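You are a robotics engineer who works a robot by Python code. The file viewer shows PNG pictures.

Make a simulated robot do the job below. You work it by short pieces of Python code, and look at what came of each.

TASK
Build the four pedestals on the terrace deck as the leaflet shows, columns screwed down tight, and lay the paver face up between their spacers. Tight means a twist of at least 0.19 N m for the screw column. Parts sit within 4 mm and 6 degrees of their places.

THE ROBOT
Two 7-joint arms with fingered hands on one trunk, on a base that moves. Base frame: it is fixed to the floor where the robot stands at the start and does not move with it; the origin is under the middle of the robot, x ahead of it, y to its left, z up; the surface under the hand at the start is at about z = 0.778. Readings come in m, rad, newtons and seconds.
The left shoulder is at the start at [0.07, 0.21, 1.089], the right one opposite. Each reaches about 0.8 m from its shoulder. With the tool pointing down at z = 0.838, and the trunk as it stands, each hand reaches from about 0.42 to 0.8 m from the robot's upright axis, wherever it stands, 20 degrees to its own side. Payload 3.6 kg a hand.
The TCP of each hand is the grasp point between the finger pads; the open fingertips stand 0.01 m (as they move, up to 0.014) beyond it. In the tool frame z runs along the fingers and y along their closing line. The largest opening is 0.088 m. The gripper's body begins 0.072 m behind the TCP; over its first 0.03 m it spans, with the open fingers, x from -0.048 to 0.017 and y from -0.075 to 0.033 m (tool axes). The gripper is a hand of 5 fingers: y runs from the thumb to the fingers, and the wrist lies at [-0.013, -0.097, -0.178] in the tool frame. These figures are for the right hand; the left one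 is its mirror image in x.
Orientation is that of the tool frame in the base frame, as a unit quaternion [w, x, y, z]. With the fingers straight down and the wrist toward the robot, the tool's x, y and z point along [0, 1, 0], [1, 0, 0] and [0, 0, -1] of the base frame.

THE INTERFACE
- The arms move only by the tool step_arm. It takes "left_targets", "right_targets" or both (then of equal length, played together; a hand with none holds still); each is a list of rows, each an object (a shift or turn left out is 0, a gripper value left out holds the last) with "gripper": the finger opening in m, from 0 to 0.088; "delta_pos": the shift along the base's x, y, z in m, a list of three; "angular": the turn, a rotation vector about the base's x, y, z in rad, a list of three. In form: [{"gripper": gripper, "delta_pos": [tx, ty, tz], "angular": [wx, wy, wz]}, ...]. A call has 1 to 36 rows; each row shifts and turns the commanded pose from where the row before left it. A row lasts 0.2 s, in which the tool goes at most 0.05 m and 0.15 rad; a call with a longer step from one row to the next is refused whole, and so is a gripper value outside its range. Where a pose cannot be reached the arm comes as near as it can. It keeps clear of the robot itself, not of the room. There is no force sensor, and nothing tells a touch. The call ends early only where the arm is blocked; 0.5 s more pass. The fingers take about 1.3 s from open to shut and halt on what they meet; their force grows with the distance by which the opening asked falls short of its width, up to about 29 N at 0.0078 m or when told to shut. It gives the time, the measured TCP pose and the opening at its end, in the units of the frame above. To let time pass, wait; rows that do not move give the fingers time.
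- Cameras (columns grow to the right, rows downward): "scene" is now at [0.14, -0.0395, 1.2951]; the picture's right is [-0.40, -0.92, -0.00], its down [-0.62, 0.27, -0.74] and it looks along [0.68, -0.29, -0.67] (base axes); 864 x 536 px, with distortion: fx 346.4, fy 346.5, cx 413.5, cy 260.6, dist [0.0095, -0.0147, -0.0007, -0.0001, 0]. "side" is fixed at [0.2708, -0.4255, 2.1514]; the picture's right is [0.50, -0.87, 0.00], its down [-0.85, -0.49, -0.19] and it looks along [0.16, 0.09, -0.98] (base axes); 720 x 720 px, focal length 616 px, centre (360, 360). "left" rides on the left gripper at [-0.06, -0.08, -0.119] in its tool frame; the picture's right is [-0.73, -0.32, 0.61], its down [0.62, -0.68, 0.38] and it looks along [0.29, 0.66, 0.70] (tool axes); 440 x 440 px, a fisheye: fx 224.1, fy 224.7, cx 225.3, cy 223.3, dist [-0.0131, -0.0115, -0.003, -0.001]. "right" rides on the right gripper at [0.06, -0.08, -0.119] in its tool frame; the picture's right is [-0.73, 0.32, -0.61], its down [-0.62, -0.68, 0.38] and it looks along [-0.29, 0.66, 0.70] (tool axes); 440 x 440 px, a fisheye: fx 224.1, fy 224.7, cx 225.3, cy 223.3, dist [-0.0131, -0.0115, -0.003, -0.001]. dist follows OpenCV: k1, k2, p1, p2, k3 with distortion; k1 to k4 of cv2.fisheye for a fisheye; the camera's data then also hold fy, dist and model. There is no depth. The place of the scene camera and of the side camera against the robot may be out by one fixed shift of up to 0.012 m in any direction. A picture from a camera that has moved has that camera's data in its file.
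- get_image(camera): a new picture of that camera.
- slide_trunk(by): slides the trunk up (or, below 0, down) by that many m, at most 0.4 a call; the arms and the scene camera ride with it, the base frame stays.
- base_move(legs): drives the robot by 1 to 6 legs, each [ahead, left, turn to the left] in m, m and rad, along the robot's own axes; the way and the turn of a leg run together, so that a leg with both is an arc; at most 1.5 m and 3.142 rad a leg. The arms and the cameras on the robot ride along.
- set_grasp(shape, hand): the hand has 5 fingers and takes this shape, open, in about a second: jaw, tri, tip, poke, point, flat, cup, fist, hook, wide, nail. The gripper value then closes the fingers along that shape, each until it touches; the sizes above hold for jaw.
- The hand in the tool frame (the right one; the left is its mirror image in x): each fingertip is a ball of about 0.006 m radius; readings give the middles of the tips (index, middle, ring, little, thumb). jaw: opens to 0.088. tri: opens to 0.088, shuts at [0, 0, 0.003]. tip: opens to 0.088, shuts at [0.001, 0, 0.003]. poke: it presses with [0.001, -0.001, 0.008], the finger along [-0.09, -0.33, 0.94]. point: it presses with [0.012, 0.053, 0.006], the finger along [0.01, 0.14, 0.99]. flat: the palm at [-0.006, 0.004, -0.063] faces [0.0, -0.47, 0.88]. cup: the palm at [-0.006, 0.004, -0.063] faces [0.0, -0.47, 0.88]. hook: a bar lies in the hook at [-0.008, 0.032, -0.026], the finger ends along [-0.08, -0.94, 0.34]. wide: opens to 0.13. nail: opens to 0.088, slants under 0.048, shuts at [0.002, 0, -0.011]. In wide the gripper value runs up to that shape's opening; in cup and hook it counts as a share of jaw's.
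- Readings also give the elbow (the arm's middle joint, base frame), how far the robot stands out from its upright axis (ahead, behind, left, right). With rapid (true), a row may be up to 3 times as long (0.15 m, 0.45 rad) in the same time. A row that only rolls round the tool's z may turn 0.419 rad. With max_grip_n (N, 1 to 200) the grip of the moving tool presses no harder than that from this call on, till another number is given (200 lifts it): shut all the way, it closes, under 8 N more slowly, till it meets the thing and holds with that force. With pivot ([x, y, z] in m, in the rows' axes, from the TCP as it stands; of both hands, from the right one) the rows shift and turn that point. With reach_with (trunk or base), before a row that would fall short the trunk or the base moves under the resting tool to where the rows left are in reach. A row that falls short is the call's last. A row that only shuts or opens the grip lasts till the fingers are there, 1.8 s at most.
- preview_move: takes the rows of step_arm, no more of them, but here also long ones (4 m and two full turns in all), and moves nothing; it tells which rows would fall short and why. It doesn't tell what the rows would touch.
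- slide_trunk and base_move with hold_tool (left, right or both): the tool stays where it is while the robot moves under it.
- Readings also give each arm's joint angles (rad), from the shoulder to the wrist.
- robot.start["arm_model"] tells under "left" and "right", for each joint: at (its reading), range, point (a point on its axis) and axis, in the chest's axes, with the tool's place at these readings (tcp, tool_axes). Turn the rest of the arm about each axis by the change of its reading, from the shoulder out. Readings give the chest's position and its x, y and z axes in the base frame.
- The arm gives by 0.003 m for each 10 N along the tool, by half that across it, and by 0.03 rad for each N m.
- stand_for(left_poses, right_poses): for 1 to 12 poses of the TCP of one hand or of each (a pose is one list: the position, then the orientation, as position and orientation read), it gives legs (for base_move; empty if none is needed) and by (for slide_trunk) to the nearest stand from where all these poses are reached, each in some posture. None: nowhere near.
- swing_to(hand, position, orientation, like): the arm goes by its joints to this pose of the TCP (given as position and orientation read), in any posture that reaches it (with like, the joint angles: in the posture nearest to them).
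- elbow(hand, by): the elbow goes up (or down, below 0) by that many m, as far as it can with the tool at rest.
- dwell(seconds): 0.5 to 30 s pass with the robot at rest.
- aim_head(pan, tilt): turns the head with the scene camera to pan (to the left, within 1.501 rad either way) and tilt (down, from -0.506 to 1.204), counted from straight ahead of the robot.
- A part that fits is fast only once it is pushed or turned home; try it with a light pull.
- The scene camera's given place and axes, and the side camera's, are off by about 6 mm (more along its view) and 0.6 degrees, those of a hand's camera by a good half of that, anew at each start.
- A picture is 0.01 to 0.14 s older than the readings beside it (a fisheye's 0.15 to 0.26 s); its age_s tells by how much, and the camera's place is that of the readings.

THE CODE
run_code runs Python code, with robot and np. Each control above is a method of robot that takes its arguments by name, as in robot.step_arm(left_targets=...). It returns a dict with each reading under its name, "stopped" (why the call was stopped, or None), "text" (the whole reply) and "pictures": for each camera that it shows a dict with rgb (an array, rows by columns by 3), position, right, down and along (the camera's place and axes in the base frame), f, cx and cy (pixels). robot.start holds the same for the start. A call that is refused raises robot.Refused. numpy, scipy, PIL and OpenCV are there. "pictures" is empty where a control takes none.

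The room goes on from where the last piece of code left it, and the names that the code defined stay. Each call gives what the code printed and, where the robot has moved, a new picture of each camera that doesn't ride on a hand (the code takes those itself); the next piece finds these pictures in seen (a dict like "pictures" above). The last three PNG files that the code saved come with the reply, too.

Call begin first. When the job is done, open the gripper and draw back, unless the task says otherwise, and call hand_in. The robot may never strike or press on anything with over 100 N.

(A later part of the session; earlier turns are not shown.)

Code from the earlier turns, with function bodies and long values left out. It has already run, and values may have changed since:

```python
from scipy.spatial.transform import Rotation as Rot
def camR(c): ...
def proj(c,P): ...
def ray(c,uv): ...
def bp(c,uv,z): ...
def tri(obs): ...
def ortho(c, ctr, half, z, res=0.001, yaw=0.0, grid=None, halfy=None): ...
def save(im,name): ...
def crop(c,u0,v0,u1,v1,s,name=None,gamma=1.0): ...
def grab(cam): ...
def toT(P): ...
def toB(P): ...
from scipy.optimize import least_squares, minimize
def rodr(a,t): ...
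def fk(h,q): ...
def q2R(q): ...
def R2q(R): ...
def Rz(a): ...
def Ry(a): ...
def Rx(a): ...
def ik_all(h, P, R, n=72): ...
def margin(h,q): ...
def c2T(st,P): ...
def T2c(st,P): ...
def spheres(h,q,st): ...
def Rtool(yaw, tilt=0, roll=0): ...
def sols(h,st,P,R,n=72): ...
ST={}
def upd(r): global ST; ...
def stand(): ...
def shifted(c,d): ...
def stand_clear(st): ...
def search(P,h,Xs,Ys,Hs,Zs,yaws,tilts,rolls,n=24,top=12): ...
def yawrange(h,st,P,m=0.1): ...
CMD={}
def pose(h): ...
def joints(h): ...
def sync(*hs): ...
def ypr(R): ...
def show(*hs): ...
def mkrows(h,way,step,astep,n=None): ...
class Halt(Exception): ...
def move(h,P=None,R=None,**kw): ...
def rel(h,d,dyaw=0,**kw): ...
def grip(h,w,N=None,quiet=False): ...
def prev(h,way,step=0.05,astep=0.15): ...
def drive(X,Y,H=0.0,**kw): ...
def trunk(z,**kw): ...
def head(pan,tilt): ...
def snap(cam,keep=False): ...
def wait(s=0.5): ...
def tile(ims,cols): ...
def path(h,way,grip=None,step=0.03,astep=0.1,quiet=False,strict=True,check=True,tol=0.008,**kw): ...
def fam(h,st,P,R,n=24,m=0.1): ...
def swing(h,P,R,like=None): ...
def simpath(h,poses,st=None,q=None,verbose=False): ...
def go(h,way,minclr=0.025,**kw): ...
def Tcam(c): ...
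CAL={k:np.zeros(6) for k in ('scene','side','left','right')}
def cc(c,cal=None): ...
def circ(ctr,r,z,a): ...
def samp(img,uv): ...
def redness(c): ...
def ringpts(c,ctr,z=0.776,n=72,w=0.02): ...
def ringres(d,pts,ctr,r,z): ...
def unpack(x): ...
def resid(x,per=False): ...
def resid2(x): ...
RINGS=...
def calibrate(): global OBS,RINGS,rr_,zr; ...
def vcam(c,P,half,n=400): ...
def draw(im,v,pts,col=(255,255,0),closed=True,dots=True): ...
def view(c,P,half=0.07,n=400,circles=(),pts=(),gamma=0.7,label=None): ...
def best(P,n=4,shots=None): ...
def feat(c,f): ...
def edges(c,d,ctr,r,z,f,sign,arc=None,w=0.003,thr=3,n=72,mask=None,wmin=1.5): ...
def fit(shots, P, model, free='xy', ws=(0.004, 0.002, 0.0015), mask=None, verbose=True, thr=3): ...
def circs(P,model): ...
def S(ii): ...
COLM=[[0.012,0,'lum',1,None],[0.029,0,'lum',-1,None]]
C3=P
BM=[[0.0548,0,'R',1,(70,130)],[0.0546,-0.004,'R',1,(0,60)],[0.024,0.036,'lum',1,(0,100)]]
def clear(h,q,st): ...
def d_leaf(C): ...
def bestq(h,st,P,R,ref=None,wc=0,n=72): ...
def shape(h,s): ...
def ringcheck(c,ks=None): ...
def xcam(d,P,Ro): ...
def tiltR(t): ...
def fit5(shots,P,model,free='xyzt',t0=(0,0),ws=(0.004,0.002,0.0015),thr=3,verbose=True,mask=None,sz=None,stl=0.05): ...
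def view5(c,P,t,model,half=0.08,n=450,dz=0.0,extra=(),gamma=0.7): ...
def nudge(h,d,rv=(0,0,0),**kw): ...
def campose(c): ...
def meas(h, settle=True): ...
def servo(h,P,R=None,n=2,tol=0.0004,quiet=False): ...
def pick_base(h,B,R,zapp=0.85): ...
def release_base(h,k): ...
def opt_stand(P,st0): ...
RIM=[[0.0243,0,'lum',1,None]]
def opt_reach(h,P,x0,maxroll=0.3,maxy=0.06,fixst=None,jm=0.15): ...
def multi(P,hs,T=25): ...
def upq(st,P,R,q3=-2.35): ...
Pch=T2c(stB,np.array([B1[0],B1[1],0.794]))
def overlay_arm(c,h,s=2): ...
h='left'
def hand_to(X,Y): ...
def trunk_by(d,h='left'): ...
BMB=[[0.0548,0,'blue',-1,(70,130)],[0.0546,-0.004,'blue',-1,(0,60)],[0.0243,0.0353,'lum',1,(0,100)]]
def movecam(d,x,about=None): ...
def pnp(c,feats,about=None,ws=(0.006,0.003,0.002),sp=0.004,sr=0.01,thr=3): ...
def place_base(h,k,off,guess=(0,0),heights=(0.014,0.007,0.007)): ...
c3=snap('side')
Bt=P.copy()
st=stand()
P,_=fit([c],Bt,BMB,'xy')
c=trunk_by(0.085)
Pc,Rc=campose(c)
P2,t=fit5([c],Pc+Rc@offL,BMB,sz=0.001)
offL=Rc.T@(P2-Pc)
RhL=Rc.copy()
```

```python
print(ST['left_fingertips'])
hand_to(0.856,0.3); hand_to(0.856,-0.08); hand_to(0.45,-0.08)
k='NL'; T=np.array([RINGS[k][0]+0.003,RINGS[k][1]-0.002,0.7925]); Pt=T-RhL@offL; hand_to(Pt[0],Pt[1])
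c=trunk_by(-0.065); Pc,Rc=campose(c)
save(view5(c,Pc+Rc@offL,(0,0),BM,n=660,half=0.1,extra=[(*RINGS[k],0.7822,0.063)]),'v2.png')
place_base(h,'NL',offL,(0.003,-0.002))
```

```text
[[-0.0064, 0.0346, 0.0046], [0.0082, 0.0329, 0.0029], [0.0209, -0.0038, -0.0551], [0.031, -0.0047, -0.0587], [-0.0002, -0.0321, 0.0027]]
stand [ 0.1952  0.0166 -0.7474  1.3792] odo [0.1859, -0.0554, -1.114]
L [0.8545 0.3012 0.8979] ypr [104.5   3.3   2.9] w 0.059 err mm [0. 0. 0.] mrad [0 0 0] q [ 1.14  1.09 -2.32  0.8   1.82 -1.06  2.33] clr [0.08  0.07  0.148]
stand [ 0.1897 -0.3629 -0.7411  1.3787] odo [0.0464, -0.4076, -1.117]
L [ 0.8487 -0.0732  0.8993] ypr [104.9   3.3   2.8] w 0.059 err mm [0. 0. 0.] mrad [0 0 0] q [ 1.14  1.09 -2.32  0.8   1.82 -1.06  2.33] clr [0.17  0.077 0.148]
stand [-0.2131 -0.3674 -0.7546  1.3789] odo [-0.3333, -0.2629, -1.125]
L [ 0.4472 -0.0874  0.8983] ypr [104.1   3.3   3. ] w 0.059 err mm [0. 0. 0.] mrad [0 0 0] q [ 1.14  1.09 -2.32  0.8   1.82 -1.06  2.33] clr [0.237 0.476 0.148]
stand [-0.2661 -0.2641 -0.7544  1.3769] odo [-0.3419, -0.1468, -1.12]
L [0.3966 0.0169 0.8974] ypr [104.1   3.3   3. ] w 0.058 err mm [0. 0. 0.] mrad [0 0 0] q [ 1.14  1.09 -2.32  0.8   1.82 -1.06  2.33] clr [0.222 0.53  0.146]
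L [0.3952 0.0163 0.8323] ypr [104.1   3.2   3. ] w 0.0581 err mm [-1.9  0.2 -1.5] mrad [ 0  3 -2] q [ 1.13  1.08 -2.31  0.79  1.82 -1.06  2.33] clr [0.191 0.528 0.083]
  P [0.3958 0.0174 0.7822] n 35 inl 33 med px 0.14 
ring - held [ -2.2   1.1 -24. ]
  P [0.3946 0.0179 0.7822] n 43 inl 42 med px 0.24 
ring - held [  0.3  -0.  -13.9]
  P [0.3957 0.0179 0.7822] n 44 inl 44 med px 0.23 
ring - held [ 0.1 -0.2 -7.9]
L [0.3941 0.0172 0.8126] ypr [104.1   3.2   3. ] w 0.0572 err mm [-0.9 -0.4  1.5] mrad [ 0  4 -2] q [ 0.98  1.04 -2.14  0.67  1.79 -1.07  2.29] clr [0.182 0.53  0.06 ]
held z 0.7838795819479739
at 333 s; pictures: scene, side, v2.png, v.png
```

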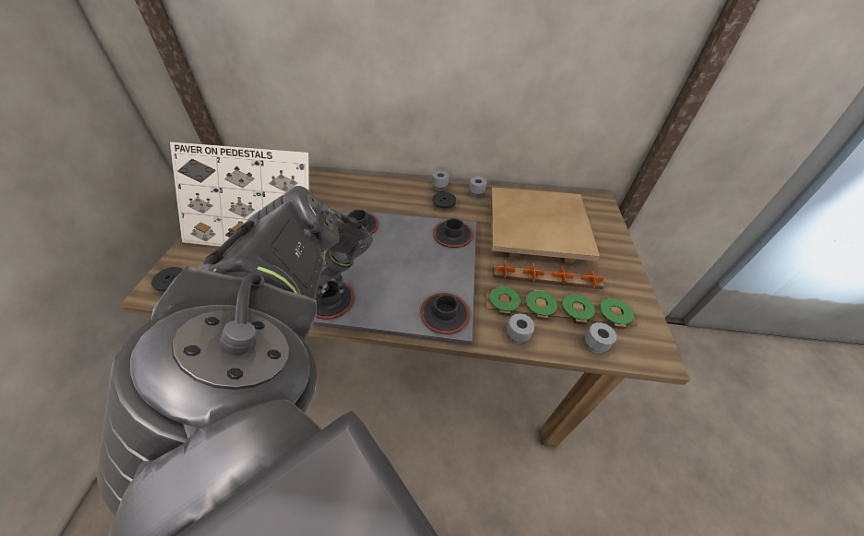

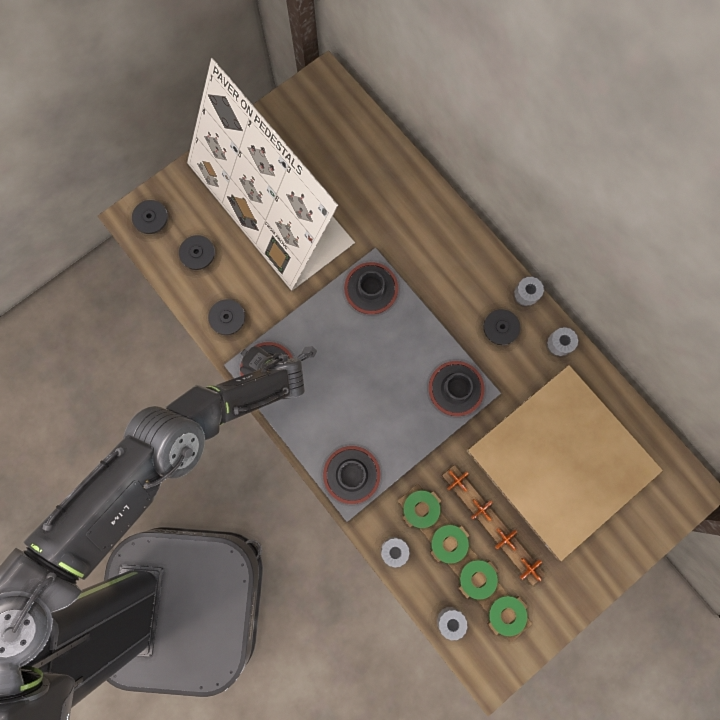

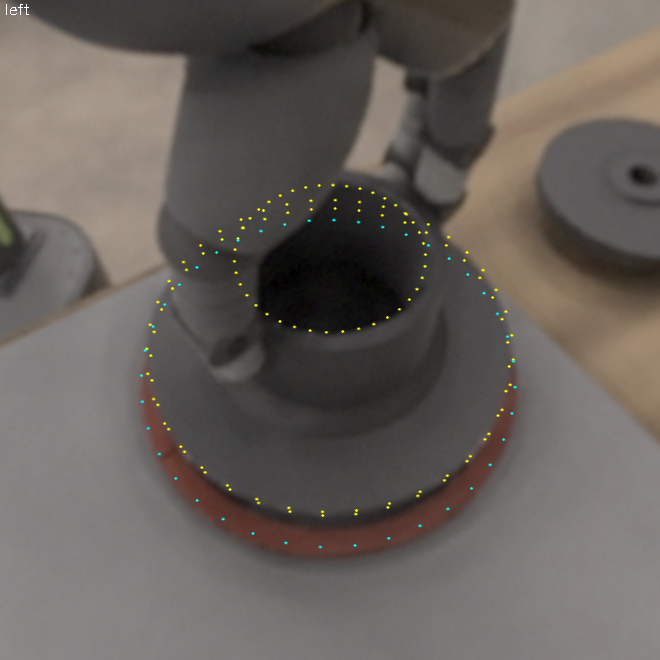

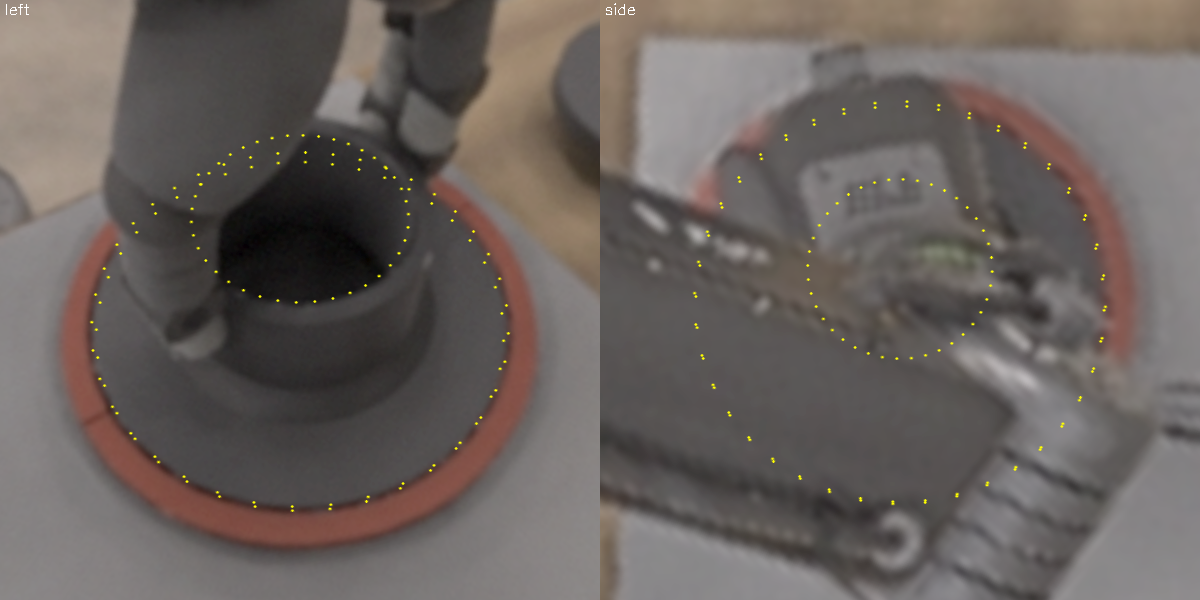

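```python
rel(h,(0,0,-0.003),step=0.0015); wait(); ca=snap(h); print(campose(ca)[0])
rel(h,(0,0,0.007),step=0.002); wait(); cb=snap(h); print(campose(cb)[0])
ims=[]
for c in (ca,cb):
    Pc,Rc=campose(c); ims.append(view5(c,Pc+Rc@offL,(0,0),BM,n=600))
save(tile(ims,2),'v.png')
```

```text
L [0.3939 0.0183 0.8098] ypr [104.2   3.2   2.9] w 0.0572 err mm [-1.1  0.7  1.7] mrad [1 2 0] q [ 0.97  1.03 -2.14  0.65  1.8  -1.07  2.28] clr [0.183 0.53  0.06 ]
[0.3953 0.0178 0.8113]
L [0.3939 0.0182 0.8162] ypr [104.1   3.2   3. ] w 0.0572 err mm [-1.1  0.6  1.1] mrad [ 0  4 -2] q [ 1.    1.06 -2.15  0.71  1.77 -1.07  2.31] clr [0.187 0.532 0.065]
[0.3948 0.0181 0.8169]
at 336 s; pictures: scene, side, v.png
```

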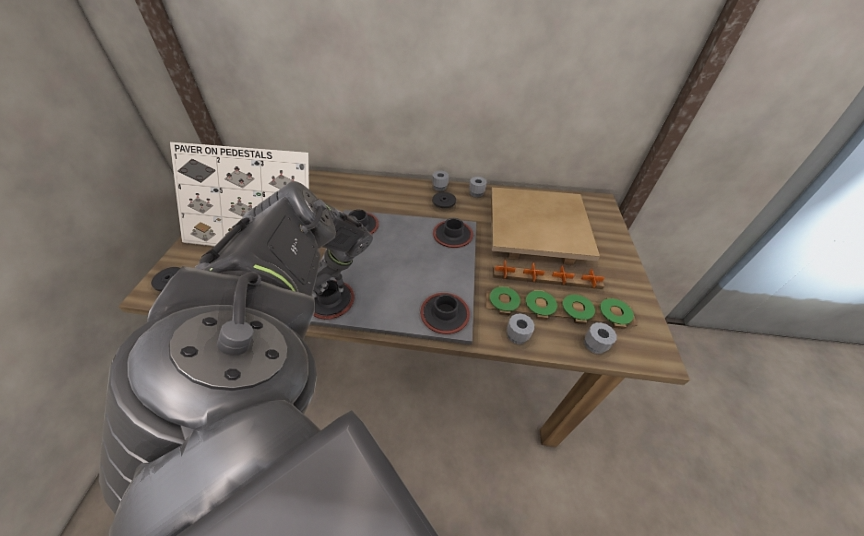

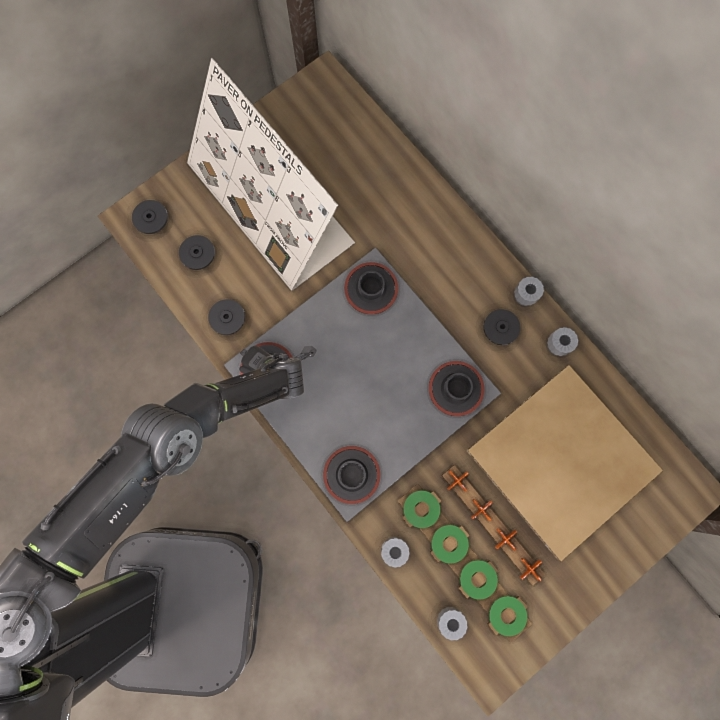

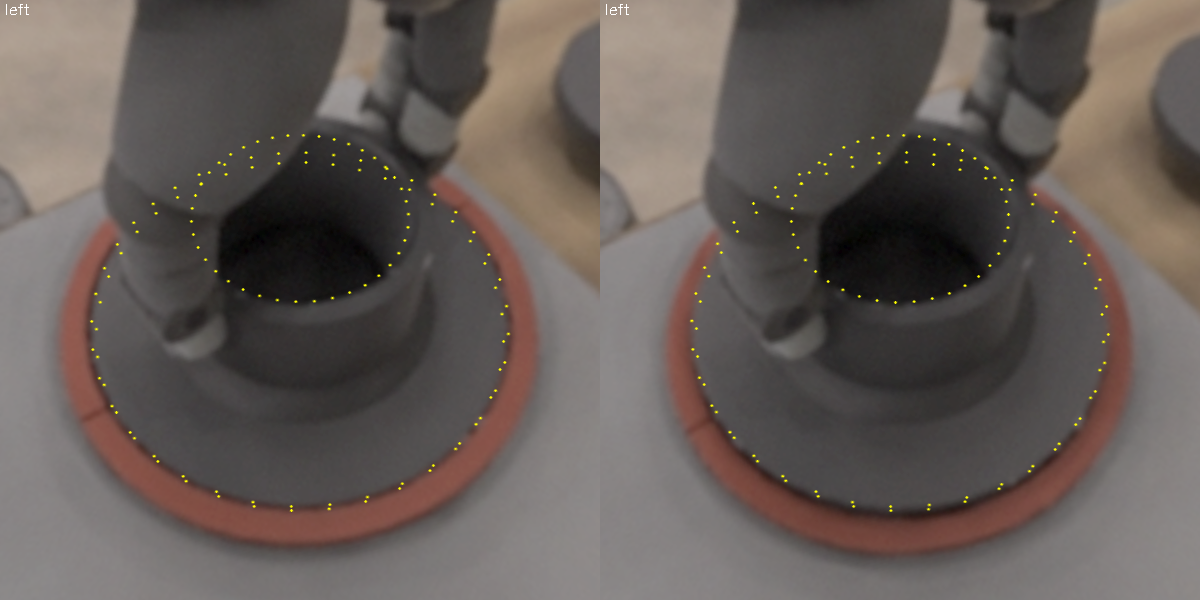

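```python
rel(h,(0,0,-0.0055),step=0.002); wait(); grip(h,0.086,12); rel(h,(0,0,0.04),step=0.012)
trunk(1.385); drive(-0.35,-0.3,stand()[2]); st=stand()
Pp=c2T(st,[0.45,0.25,-0.2]); Rp=Rz(st[2])@Rtool(-0.6); q=bestq('left',st,Pp,Rp); print(Pp,q)
swing('left',Pp,Rp,q)
drive(-0.3,-0.15,0); drive(-0.03,-0.15,0); trunk(1.22); head(0,0.95); wait(); show()
c2=snap('scene'); c3=snap('side')
BASEXY={}
for k in RINGS:
    P,_=fit([c3],(*RINGS[k],0.8188),RIM,'xy',ws=(0.002,0.0015),verbose=False); P2,_=fit([c2],(*RINGS[k],0.8188),RIM,'xy',ws=(0.002,0.0015),verbose=False); print(k,np.round((P[:2]-RINGS[k])*1000,1),np.round((P2[:2]-RINGS[k])*1000,1))
save(tile([view5(c,np.array([*RINGS[k],0.7835]),(0,0),[[0.0243,0.0353]],n=400) for c in (c2,c3) for k in RINGS],4),'v.png')
```

```text
L [0.3942 0.0181 0.8115] ypr [103.9   3.3   2.9] w 0.0572 err mm [-0.7  0.5  1.9] mrad [-1  1 -4] q [ 0.97  1.03 -2.13  0.66  1.79 -1.07  2.28] clr [0.184 0.532 0.06 ]
L [0.3944 0.0183 0.8111] ypr [104.    3.2   2.9] w 0.085 err mm [-0.6  0.7  1.5] mrad [ 1  2 -2] q [ 0.97  1.03 -2.13  0.66  1.79 -1.07  2.28] clr [0.184 0.532 0.06 ]
L [0.393  0.0169 0.8495] ypr [104.2   3.3   2.8] w 0.085 err mm [-1.9 -0.7 -0.1] mrad [-1 -1  0] q [ 1.14  1.18 -2.16  0.9   1.64 -1.13  2.39] clr [0.201 0.532 0.099]
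stand [-0.265  -0.2638 -0.7544  1.3849]
stand [-0.348  -0.2968 -0.7553  1.3846] odo [-0.4355, -0.1488, -1.128]
[ 0.151  -0.4233  1.1846] [ 1.0748  1.3576 -1.1051  2.1901  1.3269 -0.9833  0.2495]
L [ 0.1507 -0.425   1.1856] ypr [-77.5   0.    0. ] w 0.085 err mm [-0.3 -1.7  1. ] mrad [0 0 2] q [ 1.11  1.37 -1.14  2.19  1.34 -0.97  0.24] clr [0.631 0.835 1.   ]
stand [-0.2998 -0.1499 -0.001   1.3831] odo [-0.3342, -0.0292, -0.373]
stand [-0.0274 -0.1492 -0.0015  1.3838] odo [-0.0869, -0.1311, -0.372]
stand [-0.0305 -0.1495 -0.0015  1.2214]
L [0.4217 0.1013 1.0202] ypr [-34.2  -0.   -0.3] w 0.085 err mm [ 0.9 -0.8 -1.2] mrad [0 0 0] q [ 1.1   1.37 -1.14  2.19  1.34 -0.97  0.24] clr [0.197 0.509 0.27 ]
R [ 0.3288 -0.5441  1.1114] ypr [34.1 -0.3 -0. ] w 0.08 err mm [ 0.   0.  -0.5] mrad [-1 -2 -3] q [ 1.21  1.93 -1.07  2.15  2.   -1.02 -0.39] clr [0.722 0.645 0.361]
FL [-0.8 -0.5] [ 0.  -0.5]
FR [-0.  -1.4] [ 0.7 -1.1]
NL [0.2 0.6] [0.4 0.7]
NR [ 0.2 -1.9] [-0.1 -0.5]
at 358 s; pictures: scene, side, v.png
```

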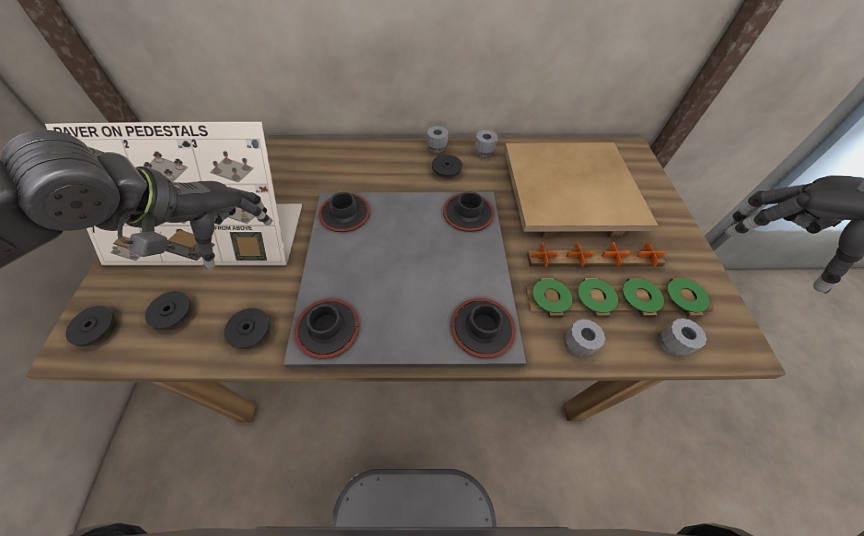

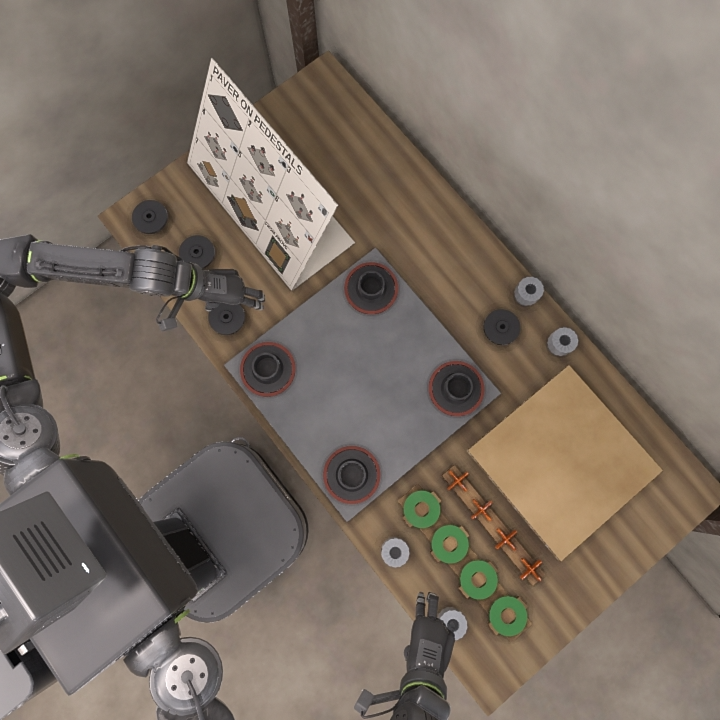

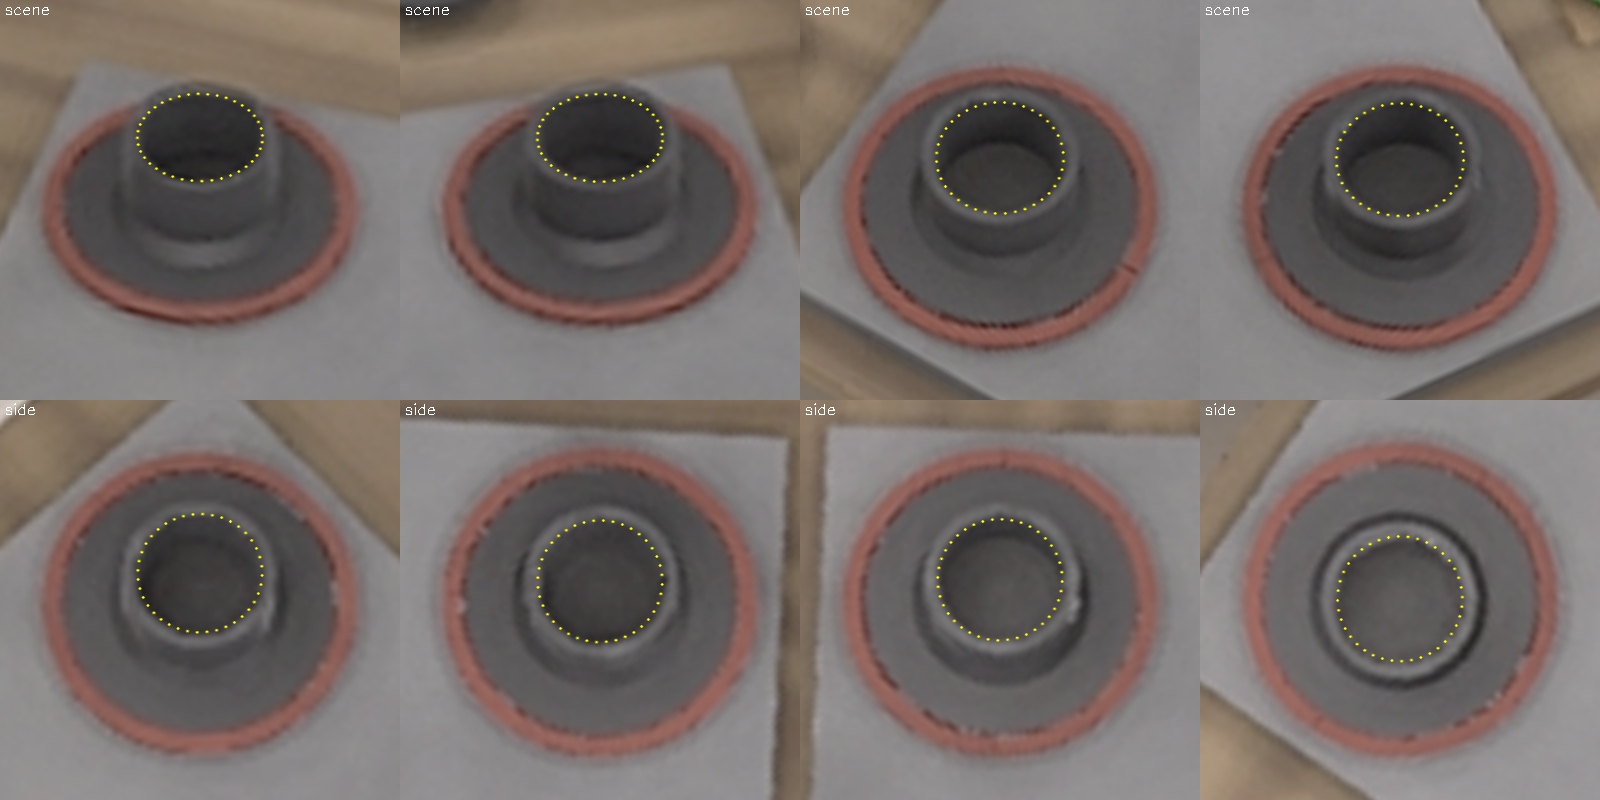

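```python
def stroke(h,st,P,y0,y1,ref=None):
    q=bestq(h,st,P,Rtool(np.radians(y0)),ref)
    if q is None: return None
    s=simpath(h,[(np.array(P),Rtool(np.radians(y))) for y in np.linspace(y0,y1,13)],st,q)
    return None if s is None else (np.round(s[0],3).tolist(),round(s[1],2),np.round(q,1).tolist(),np.round(s[2],1).tolist())
for st in [(-0.05,-0.25,0,1.18),(-0.1,-0.2,0,1.15),(-0.12,-0.2,0,1.22),(-0.15,-0.2,0,1.15),(-0.1,-0.15,0,1.22)]:
    print(st,stroke('right',st,(*RINGS['NR'],0.85),110,-10),stroke('right',st,(*C3[:2],0.8),90,60))
```

```text
(-0.05, -0.25, 0, 1.18) ([0.396, 0.539, 0.099], np.float64(0.0), [1.3, 0.6, -1.7, 1.6, 1.9, -0.9, -1.1], [1.6, 0.3, -2.1, 2.0, 0.7, -1.4, 2.1]) ([0.567, 0.602, 0.049], np.float64(0.53), [1.0, 1.1, -1.4, 1.8, 1.8, -0.9, -1.2], [0.8, 1.2, -1.3, 2.0, 1.4, -0.6, -0.4])
(-0.1, -0.2, 0, 1.15) ([0.396, 0.539, 0.099], np.float64(0.01), [1.6, 0.6, -2.0, 1.4, 2.3, -1.0, -1.4], [1.6, 0.6, -2.0, 2.0, 0.7, -1.3, 1.9]) ([0.567, 0.602, 0.049], np.float64(0.46), [1.3, 1.1, -1.7, 1.5, 2.1, -1.0, -1.4], [1.2, 1.2, -1.7, 1.8, 1.8, -0.6, -0.8])
(-0.12, -0.2, 0, 1.22) ([0.396, 0.539, 0.099], np.float64(0.02), [1.4, 0.5, -1.9, 1.2, 2.3, -1.0, -1.6], [1.2, 0.6, -1.7, 1.8, 0.5, -1.3, 1.7]) ([0.567, 0.602, 0.049], np.float64(0.49), [1.1, 0.9, -1.7, 1.3, 2.2, -0.9, -1.6], [1.1, 1.1, -1.7, 1.5, 1.9, -0.5, -1.0])
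(-0.15, -0.2, 0, 1.15) ([0.396, 0.539, 0.099], np.float64(0.03), [1.5, 0.5, -1.9, 1.1, 2.4, -1.1, -1.5], [1.7, 0.5, -2.1, 1.8, 0.8, -1.2, 1.8]) ([0.567, 0.602, 0.049], np.float64(0.43), [1.4, 0.9, -1.9, 1.3, 2.3, -1.0, -1.6], [1.4, 1.1, -1.9, 1.6, 2.1, -0.6, -0.9])
(-0.1, -0.15, 0, 1.22) ([0.396, 0.539, 0.099], np.float64(0.03), [1.4, 0.6, -2.0, 1.3, 2.4, -0.9, -1.6], [1.1, 0.7, -1.7, 1.9, 0.4, -1.3, 1.6]) ([0.567, 0.602, 0.049], np.float64(0.45), [1.1, 1.0, -1.7, 1.3, 2.3, -1.0, -1.7], [1.1, 1.2, -1.7, 1.5, 2.1, -0.6, -1.2])
at 358 s; pictures: none, as the robot has not moved
```

```python
drive(-0.09,-0.2,0); trunk(1.2); head(-0.25,0.85)
h='right'; R=Rtool(np.radians(85))
go(h,[((0.33,-0.55,1.02),Rtool(1.1)),((C3[0],C3[1],0.87),R)]); 
def pick_col(h,C,R,zapp=0.865):
    go(h,[((C[0],C[1],zapp),R)],quiet=True); c=meas(h)
    P,_=fit([c],C,COLM,'xy',ws=(0.005,0.002,0.0015)); print('  seen - map',np.round((P-C)*1000,1))
    go(h,[((P[0],P[1],0.83),R)],step=0.015,quiet=True); c=meas(h); P,_=fit([c],P,COLM,'xy',ws=(0.003,0.0015)); 
    go(h,[((P[0],P[1],0.801),R)],step=0.012); c0=meas(h); P,_=fit([c0],P,COLM[:1],'xy',ws=(0.002,0.0015)); e=P-campose(c0)[0]; print('  column - tcp',np.round(e*1000,1))
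    if np.hypot(*e[:2])>0.001: rel(h,(e[0],e[1],0),quiet=True); wait()
    grip(h,0.0,14); wait(); c1=snap(h); print(ST[h+'_fingertips'])
    rel(h,(0,0,0.016),step=0.008,quiet=True); rel(h,(0,0,0.05),step=0.015); c=meas(h); Pc,Rc=campose(c)
    G0=Pc+Rc@np.array([0,0,-0.013])
    save(tile([view5(c0,P,(0,0),CM3,n=500,half=0.06,dz=-0.02),view5(c1,P,(0,0),CM3,n=500,half=0.06,dz=-0.02),view5(c,G0,(0,0),CM3,n=500,half=0.06,dz=-0.02)],3),'v.png'); return c
CM3=[[0.0123,0,'lum',1,(0,100)],[0.029,0,'lum',-1,(0,100)],[0.029,-0.033,'lum',-1,(0,60)],[0.023,-0.053,'blue',-1,(0,60)]]
c=pick_col(h,C3,R)
```

```text
stand [-0.0881 -0.2019 -0.0015  1.2217] odo [-0.1519, -0.1564, -0.369]
stand [-0.0869 -0.2007 -0.0015  1.2015]
R [ 0.3617 -0.469   0.8681] ypr [85.   0.   0.1] w 0.08 err mm [-1.8  0.6 -1.9] mrad [ 0  2 -1] q [ 0.99  1.17 -1.31  1.69  1.94 -1.01 -1.22] clr [0.579 0.614 0.119]
  P [ 0.3622 -0.4718  0.8149] n 132 inl 96 med px 0.44 
  seen - map [-1.3 -2.2  0. ]
  P [ 0.3635 -0.4703  0.8149] n 110 inl 56 med px 0.57 
R [ 0.3629 -0.4702  0.8014] ypr [85.  -0.1 -0.2] w 0.08 err mm [-0.7  0.1  0.4] mrad [ 1 -4 -1] q [ 0.87  1.08 -1.32  1.54  1.93 -0.93 -1.34] clr [0.567 0.612 0.052]
  P [ 0.3614 -0.471   0.8149] n 52 inl 41 med px 0.28 
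  column - tcp [-1.5 -1.9 13.5]
R [ 0.3627 -0.4731  0.8026] ypr [85.  -0.1 -0.2] w 0.0506 err mm [ 1.2 -1.6  1.3] mrad [ 0 -1 -1] q [ 0.87  1.08 -1.32  1.54  1.93 -0.93 -1.35] clr [0.569 0.612 0.053]
[[0.0065, 0.0303, 0.0033], [-0.0067, 0.0322, 0.0034], [-0.0214, -0.0064, -0.0512], [-0.0304, -0.0065, -0.0562], [-0.0002, -0.032, 0.0029]]
R [ 0.3621 -0.4732  0.8698] ypr [85.   0.1  0.2] w 0.05 err mm [ 0.5 -1.6  2.5] mrad [-1  7 -1] q [ 0.97  1.16 -1.29  1.67  1.94 -1.02 -1.23] clr [0.581 0.611 0.118]
at 376 s; pictures: scene, side, v.png
```

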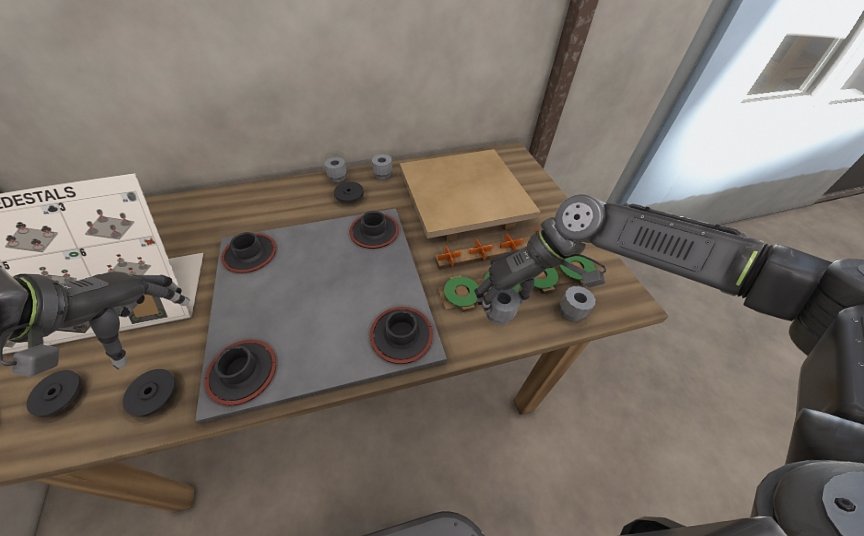

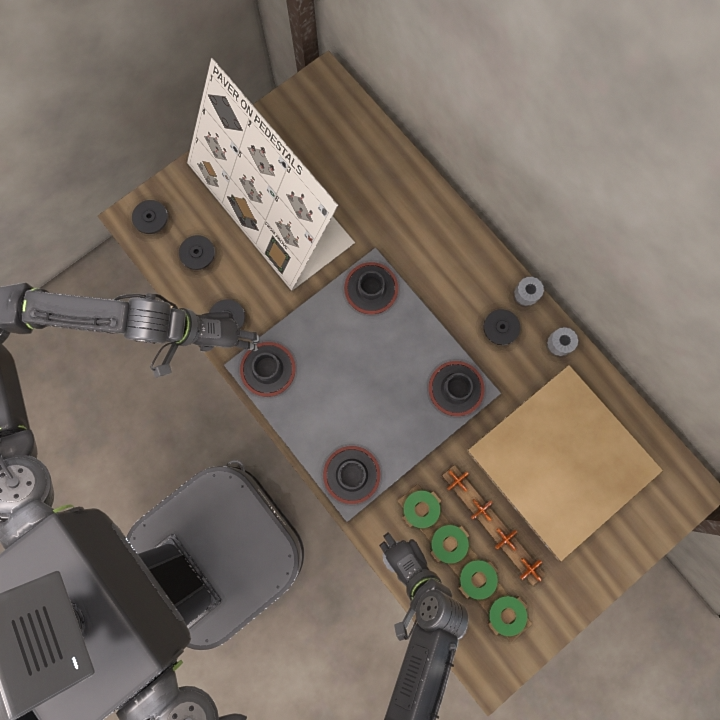

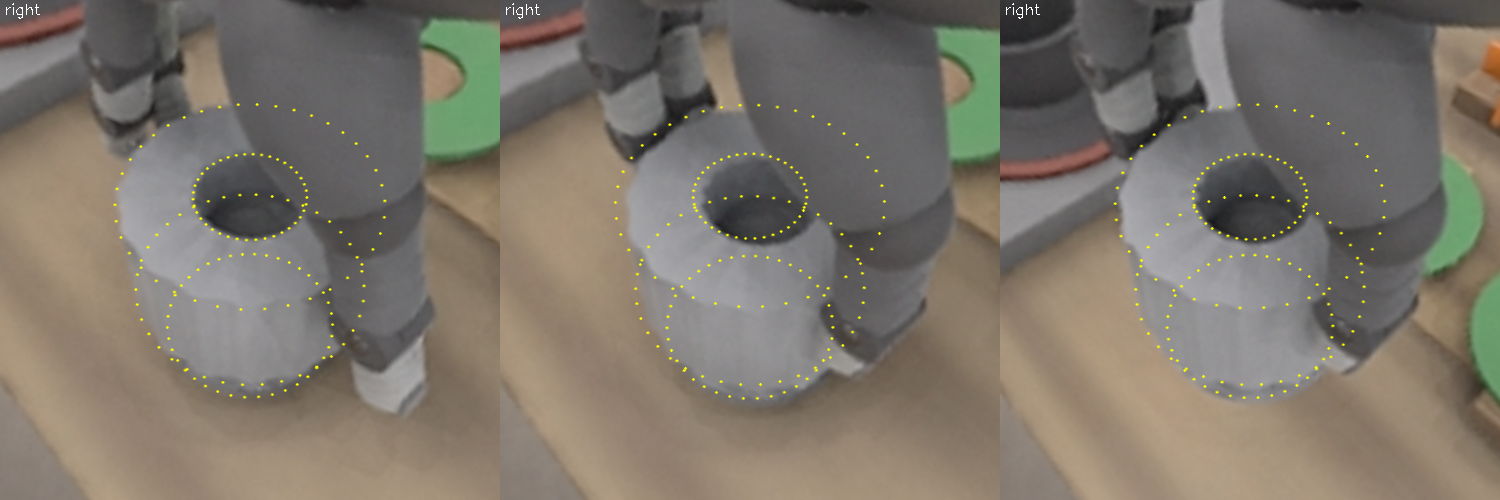

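```python
def Rside(az=0.0,a=25): return Rtool(az,0,-np.radians(90-a))
k='NR'; N=RINGS[k]; st=stand()
for az in (0,-0.3,-0.6):
    Pl=np.array([N[0],N[1],0.85])+Rz(az)@[0,0.12,0]; q=bestq('left',st,Pl,Rside(az)); print(az,Pl,q if q is None else (np.round(q,2),margin('left',q),clear('left',q,st)))
go('right',[((C3[0],C3[1],0.89),R),((N[0],N[1],0.885),R)])
Pl=np.array([N[0],N[1]+0.12,0.85]); way=[((0.39,-0.05,0.95),Rtool(-0.3,0,-0.5)),(Pl+[0,0,0.04],Rside(0)),(Pl,Rside(0))]
print(simpath('left',mkrows('left',way,0.03,0.1)[1])); go('left',way); cl=meas('left'); cr=meas('right'); cs=snap('scene')
Pc,Rc=campose(cr); G0=Pc+Rc@np.array([0,0,-0.013])
save(tile([crop(cl,0,0,440,440,1.5)]+[view5(c,G0,(0,0),CM3,n=660,half=0.07,dz=-0.04) for c in (cl,cr,cs)],2),'v.png')
```

```text
0 [ 0.3937 -0.1662  0.85  ] (array([ 0.39,  0.73, -0.97,  1.76,  0.98, -0.19,  1.04]), np.float64(0.7566513143148881), array([0.262 , 0.5783, 0.0498]))
-0.3 [ 0.4292 -0.1716  0.85  ] (array([ 0.51,  0.55, -0.83,  1.39,  1.91, -0.63, -0.02]), np.float64(0.7848457960082587), array([0.1874, 0.535 , 0.0498]))
-0.6 [ 0.4614 -0.1872  0.85  ] (array([ 0.9 ,  0.37, -1.19,  0.82,  2.41, -0.98, -0.46]), np.float64(0.43412763245100594), array([0.1293, 0.4991, 0.0499]))
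R [ 0.3939 -0.287   0.8824] ypr [85.   0.4  0. ] w 0.05 err mm [ 0.2 -0.7 -2.6] mrad [-6  1 -1] q [ 1.11  0.75 -1.38  1.7   1.62 -0.96 -0.7 ] clr [0.402 0.581 0.133]
(array([0.2368, 0.5631, 0.0498]), np.float64(0.3499997631036904), array([ 0.4663,  0.7648, -1.0776,  1.7649,  0.733 , -0.1429,  1.3464]))
L [ 0.3925 -0.1664  0.8496] ypr [ -0.1   0.2 -64.6] w 0.085 err mm [-1.1 -0.2 -0.4] mrad [ 7  4 -1] q [ 0.44  0.76 -1.04  1.78  0.81 -0.16  1.25] clr [0.261 0.58  0.05 ]
at 383 s; pictures: scene, side, v.png
```

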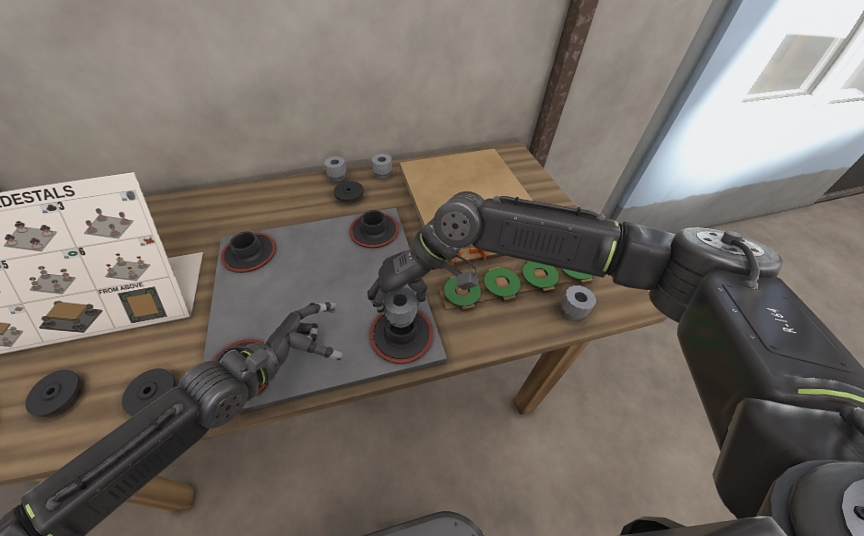

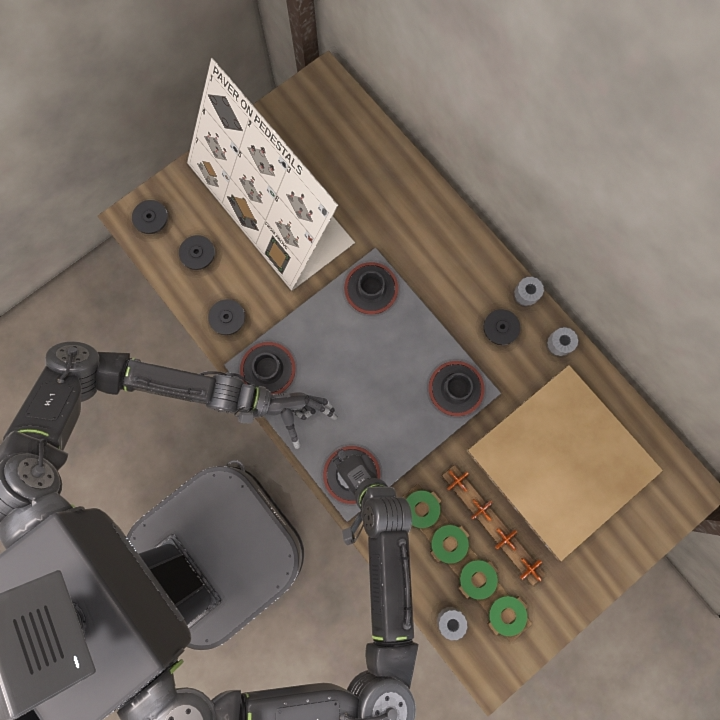

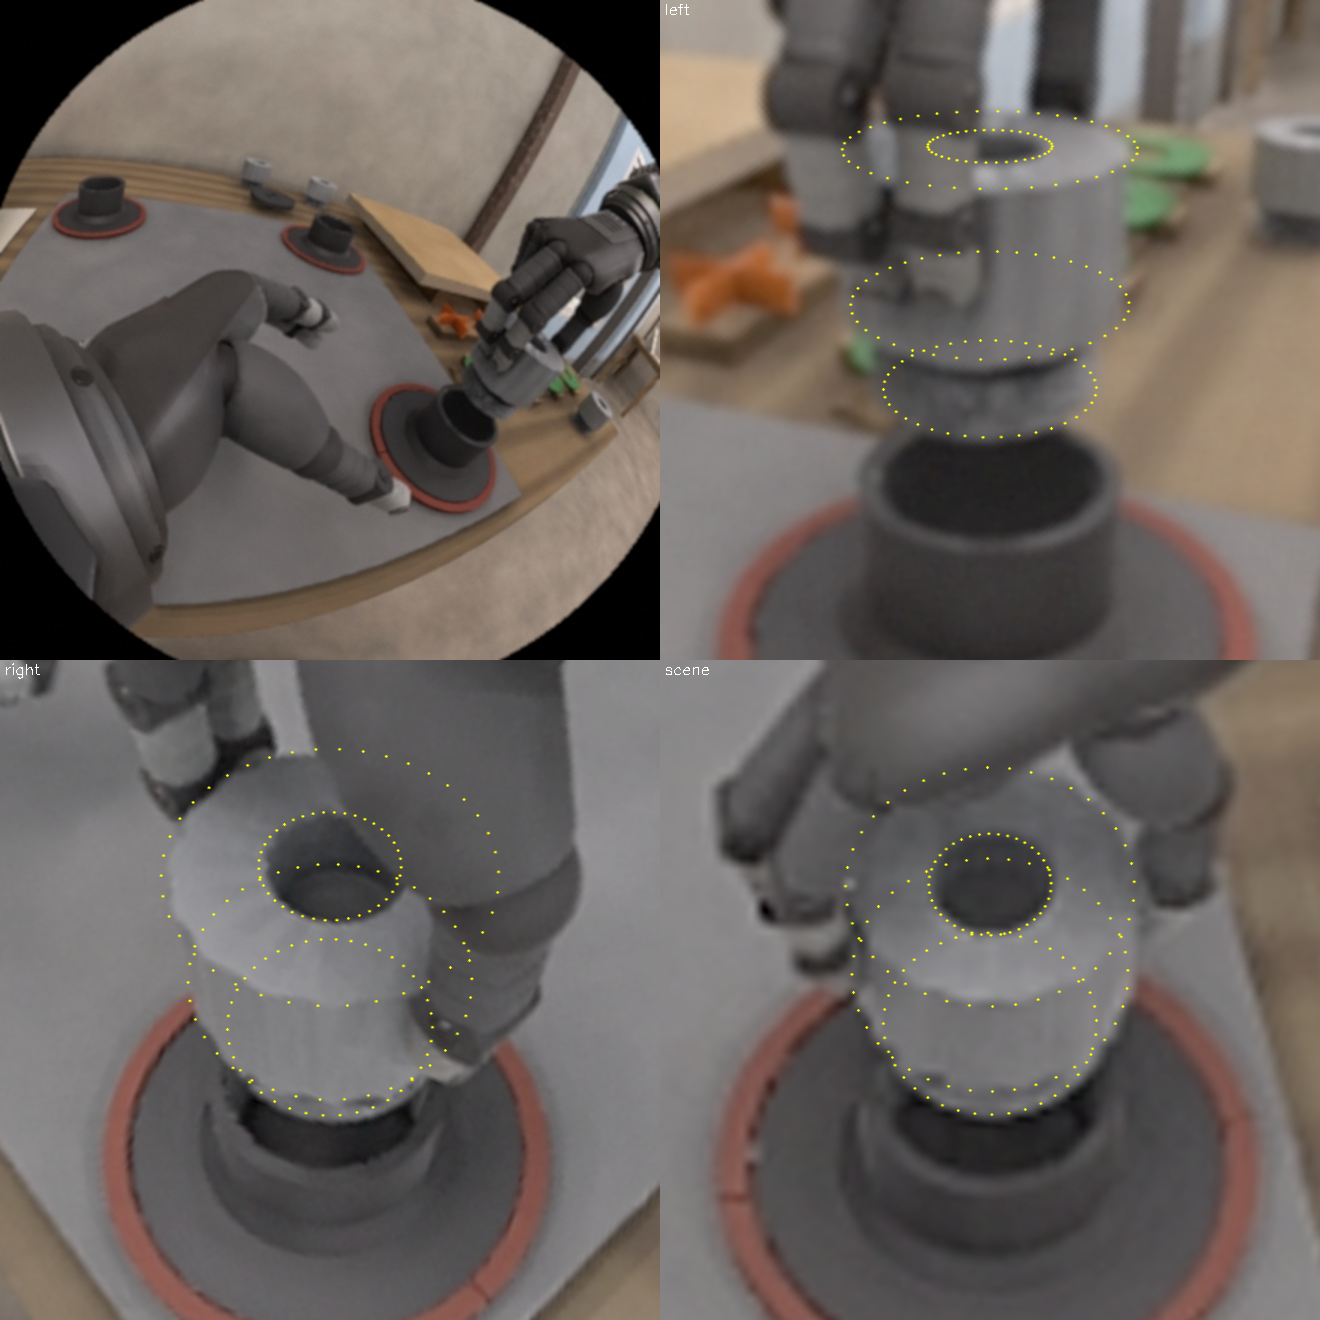

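```python
def cc(c,cal=None):
    cal=cal or CAL; d=Tcam(c); R=camR(d); x=cal[c['name']]
    d['position']=d['position']+R@x[:3]
    if c['name']=='scene': d['position']=d['position']+Rz(c['st'][2])@cal['shift']
    R=R@Rot.from_rotvec(x[3:]).as_matrix(); d['right'],d['down'],d['along']=R.T
    if 'adj' in c: d=movecam(d,*c['adj'])
    return d
def lock(c,k,others=True,verbose=True,arc=120):
    c.pop('adj',None); N=RINGS[k]; ab=np.array([N[0],N[1],0.80])
    F=[(N,0.0629,0.7822,'red',-1,(0,arc)),(N,0.0556,0.7826,'red',1,(0,60))]
    d0=cc(c)
    if others:
        for j in RINGS:
            if j!=k: F.append((RINGS[j],0.0629,0.7822,'red',-1,(0,90)))
    x=np.zeros(6); hand=c['name'] in('left','right'); sp,sr=(0.002,0.005) if hand else (0.0006,0.0008)
    for w in ((0.004,0.002,0.0015) if hand else (0.002,0.0015)):
        d=movecam(d0,x,ab); E=[(f,edges(c,d,f[0],f[1],f[2],f[3],f[4],f[5],w,thr=6,wmin=w*600)) for f in F]; E=[e for e in E if len(e[1])>6]
        if not E: print('  lock: nothing seen',c['name']); return c
        def res(x):
            d=movecam(d0,x,ab); r=np.concatenate([ringres(d,e,np.array(f[0]),f[1],f[2])*(1 if f[0] is N else 0.5) for f,e in E])/0.4
            return np.concatenate([r/(1+r*r)**0.375*0.5,x[:3]/sp,x[3:]/sr])
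        x=least_squares(res,x,x_scale=1e-3).x
    c['adj']=(x,ab)
    if verbose: print('  lock',c['name'],np.round(x*1000,1),[len(e) for f,e in E])
    return c
def tpose(c):
    # true tool pose from a locked hand picture
    P,R=campose(c)
    if 'adj' in c:
        x,ab=c['adj']; Q=Rot.from_rotvec(x[3:]).as_matrix(); P=ab+Q@(P-ab)+x[:3]; R=Q@R
    return P,R
for c in (cl,cr,cs): lock(c,k)
RIM2=[[0.0243,0,'lum',1,(0,100)],[0.029,-0.001,'lum',-1,(0,60)]]
Pb,_=fit([cl,cr,cs],(*N,0.8188),RIM2[:1],'xyzr',ws=(0.002,0.0015))
Pc,Rc=tpose(cr); G0=Pc+Rc@np.array([0,0,-0.013])
CM4=[[0.0123,0,'lum',1,None],[0.0288,0,'lum',-1,(0,100)],[0.0288,-0.033,'lum',-1,(0,50)],[0.023,-0.053,'lum',-1,(0,50)]]
P,t=fit5([cl,cr,cs],G0,CM4,ws=(0.002,0.0015,0.001)); print(G0,Rc.T@(P-Pc))
save(tile([view5(c,P,t,CM4,n=600,half=0.06,dz=-0.04,extra=[(*Pb,0.0243)]) for c in (cl,cr,cs)],3),'v.png')
```

```text
lock left [-0.7  0.2 -0.4 -0.1 -3.4 -1. ] [46, 24, 36, 36]
  lock right [ 0.5 -0.6 -0.2  1.8 -2.7 -0.7] [48, 24, 36, 14]
  lock scene [-0.  -0.   0.2  0.1 -0.2 -0.1] [48, 24, 36, 36]
  P [ 0.3932 -0.2875  0.8195] n 106 inl 98 med px 0.12 [(np.float64(0.0249), 0)]
  P [ 0.3953 -0.2877  0.8945] tilt deg [-0.3  1.5] n 351 inl 290 med 0.19
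[ 0.394  -0.2874  0.8964] [-0.0013 -0.0003 -0.0111]
at 383 s; pictures: v.png
```

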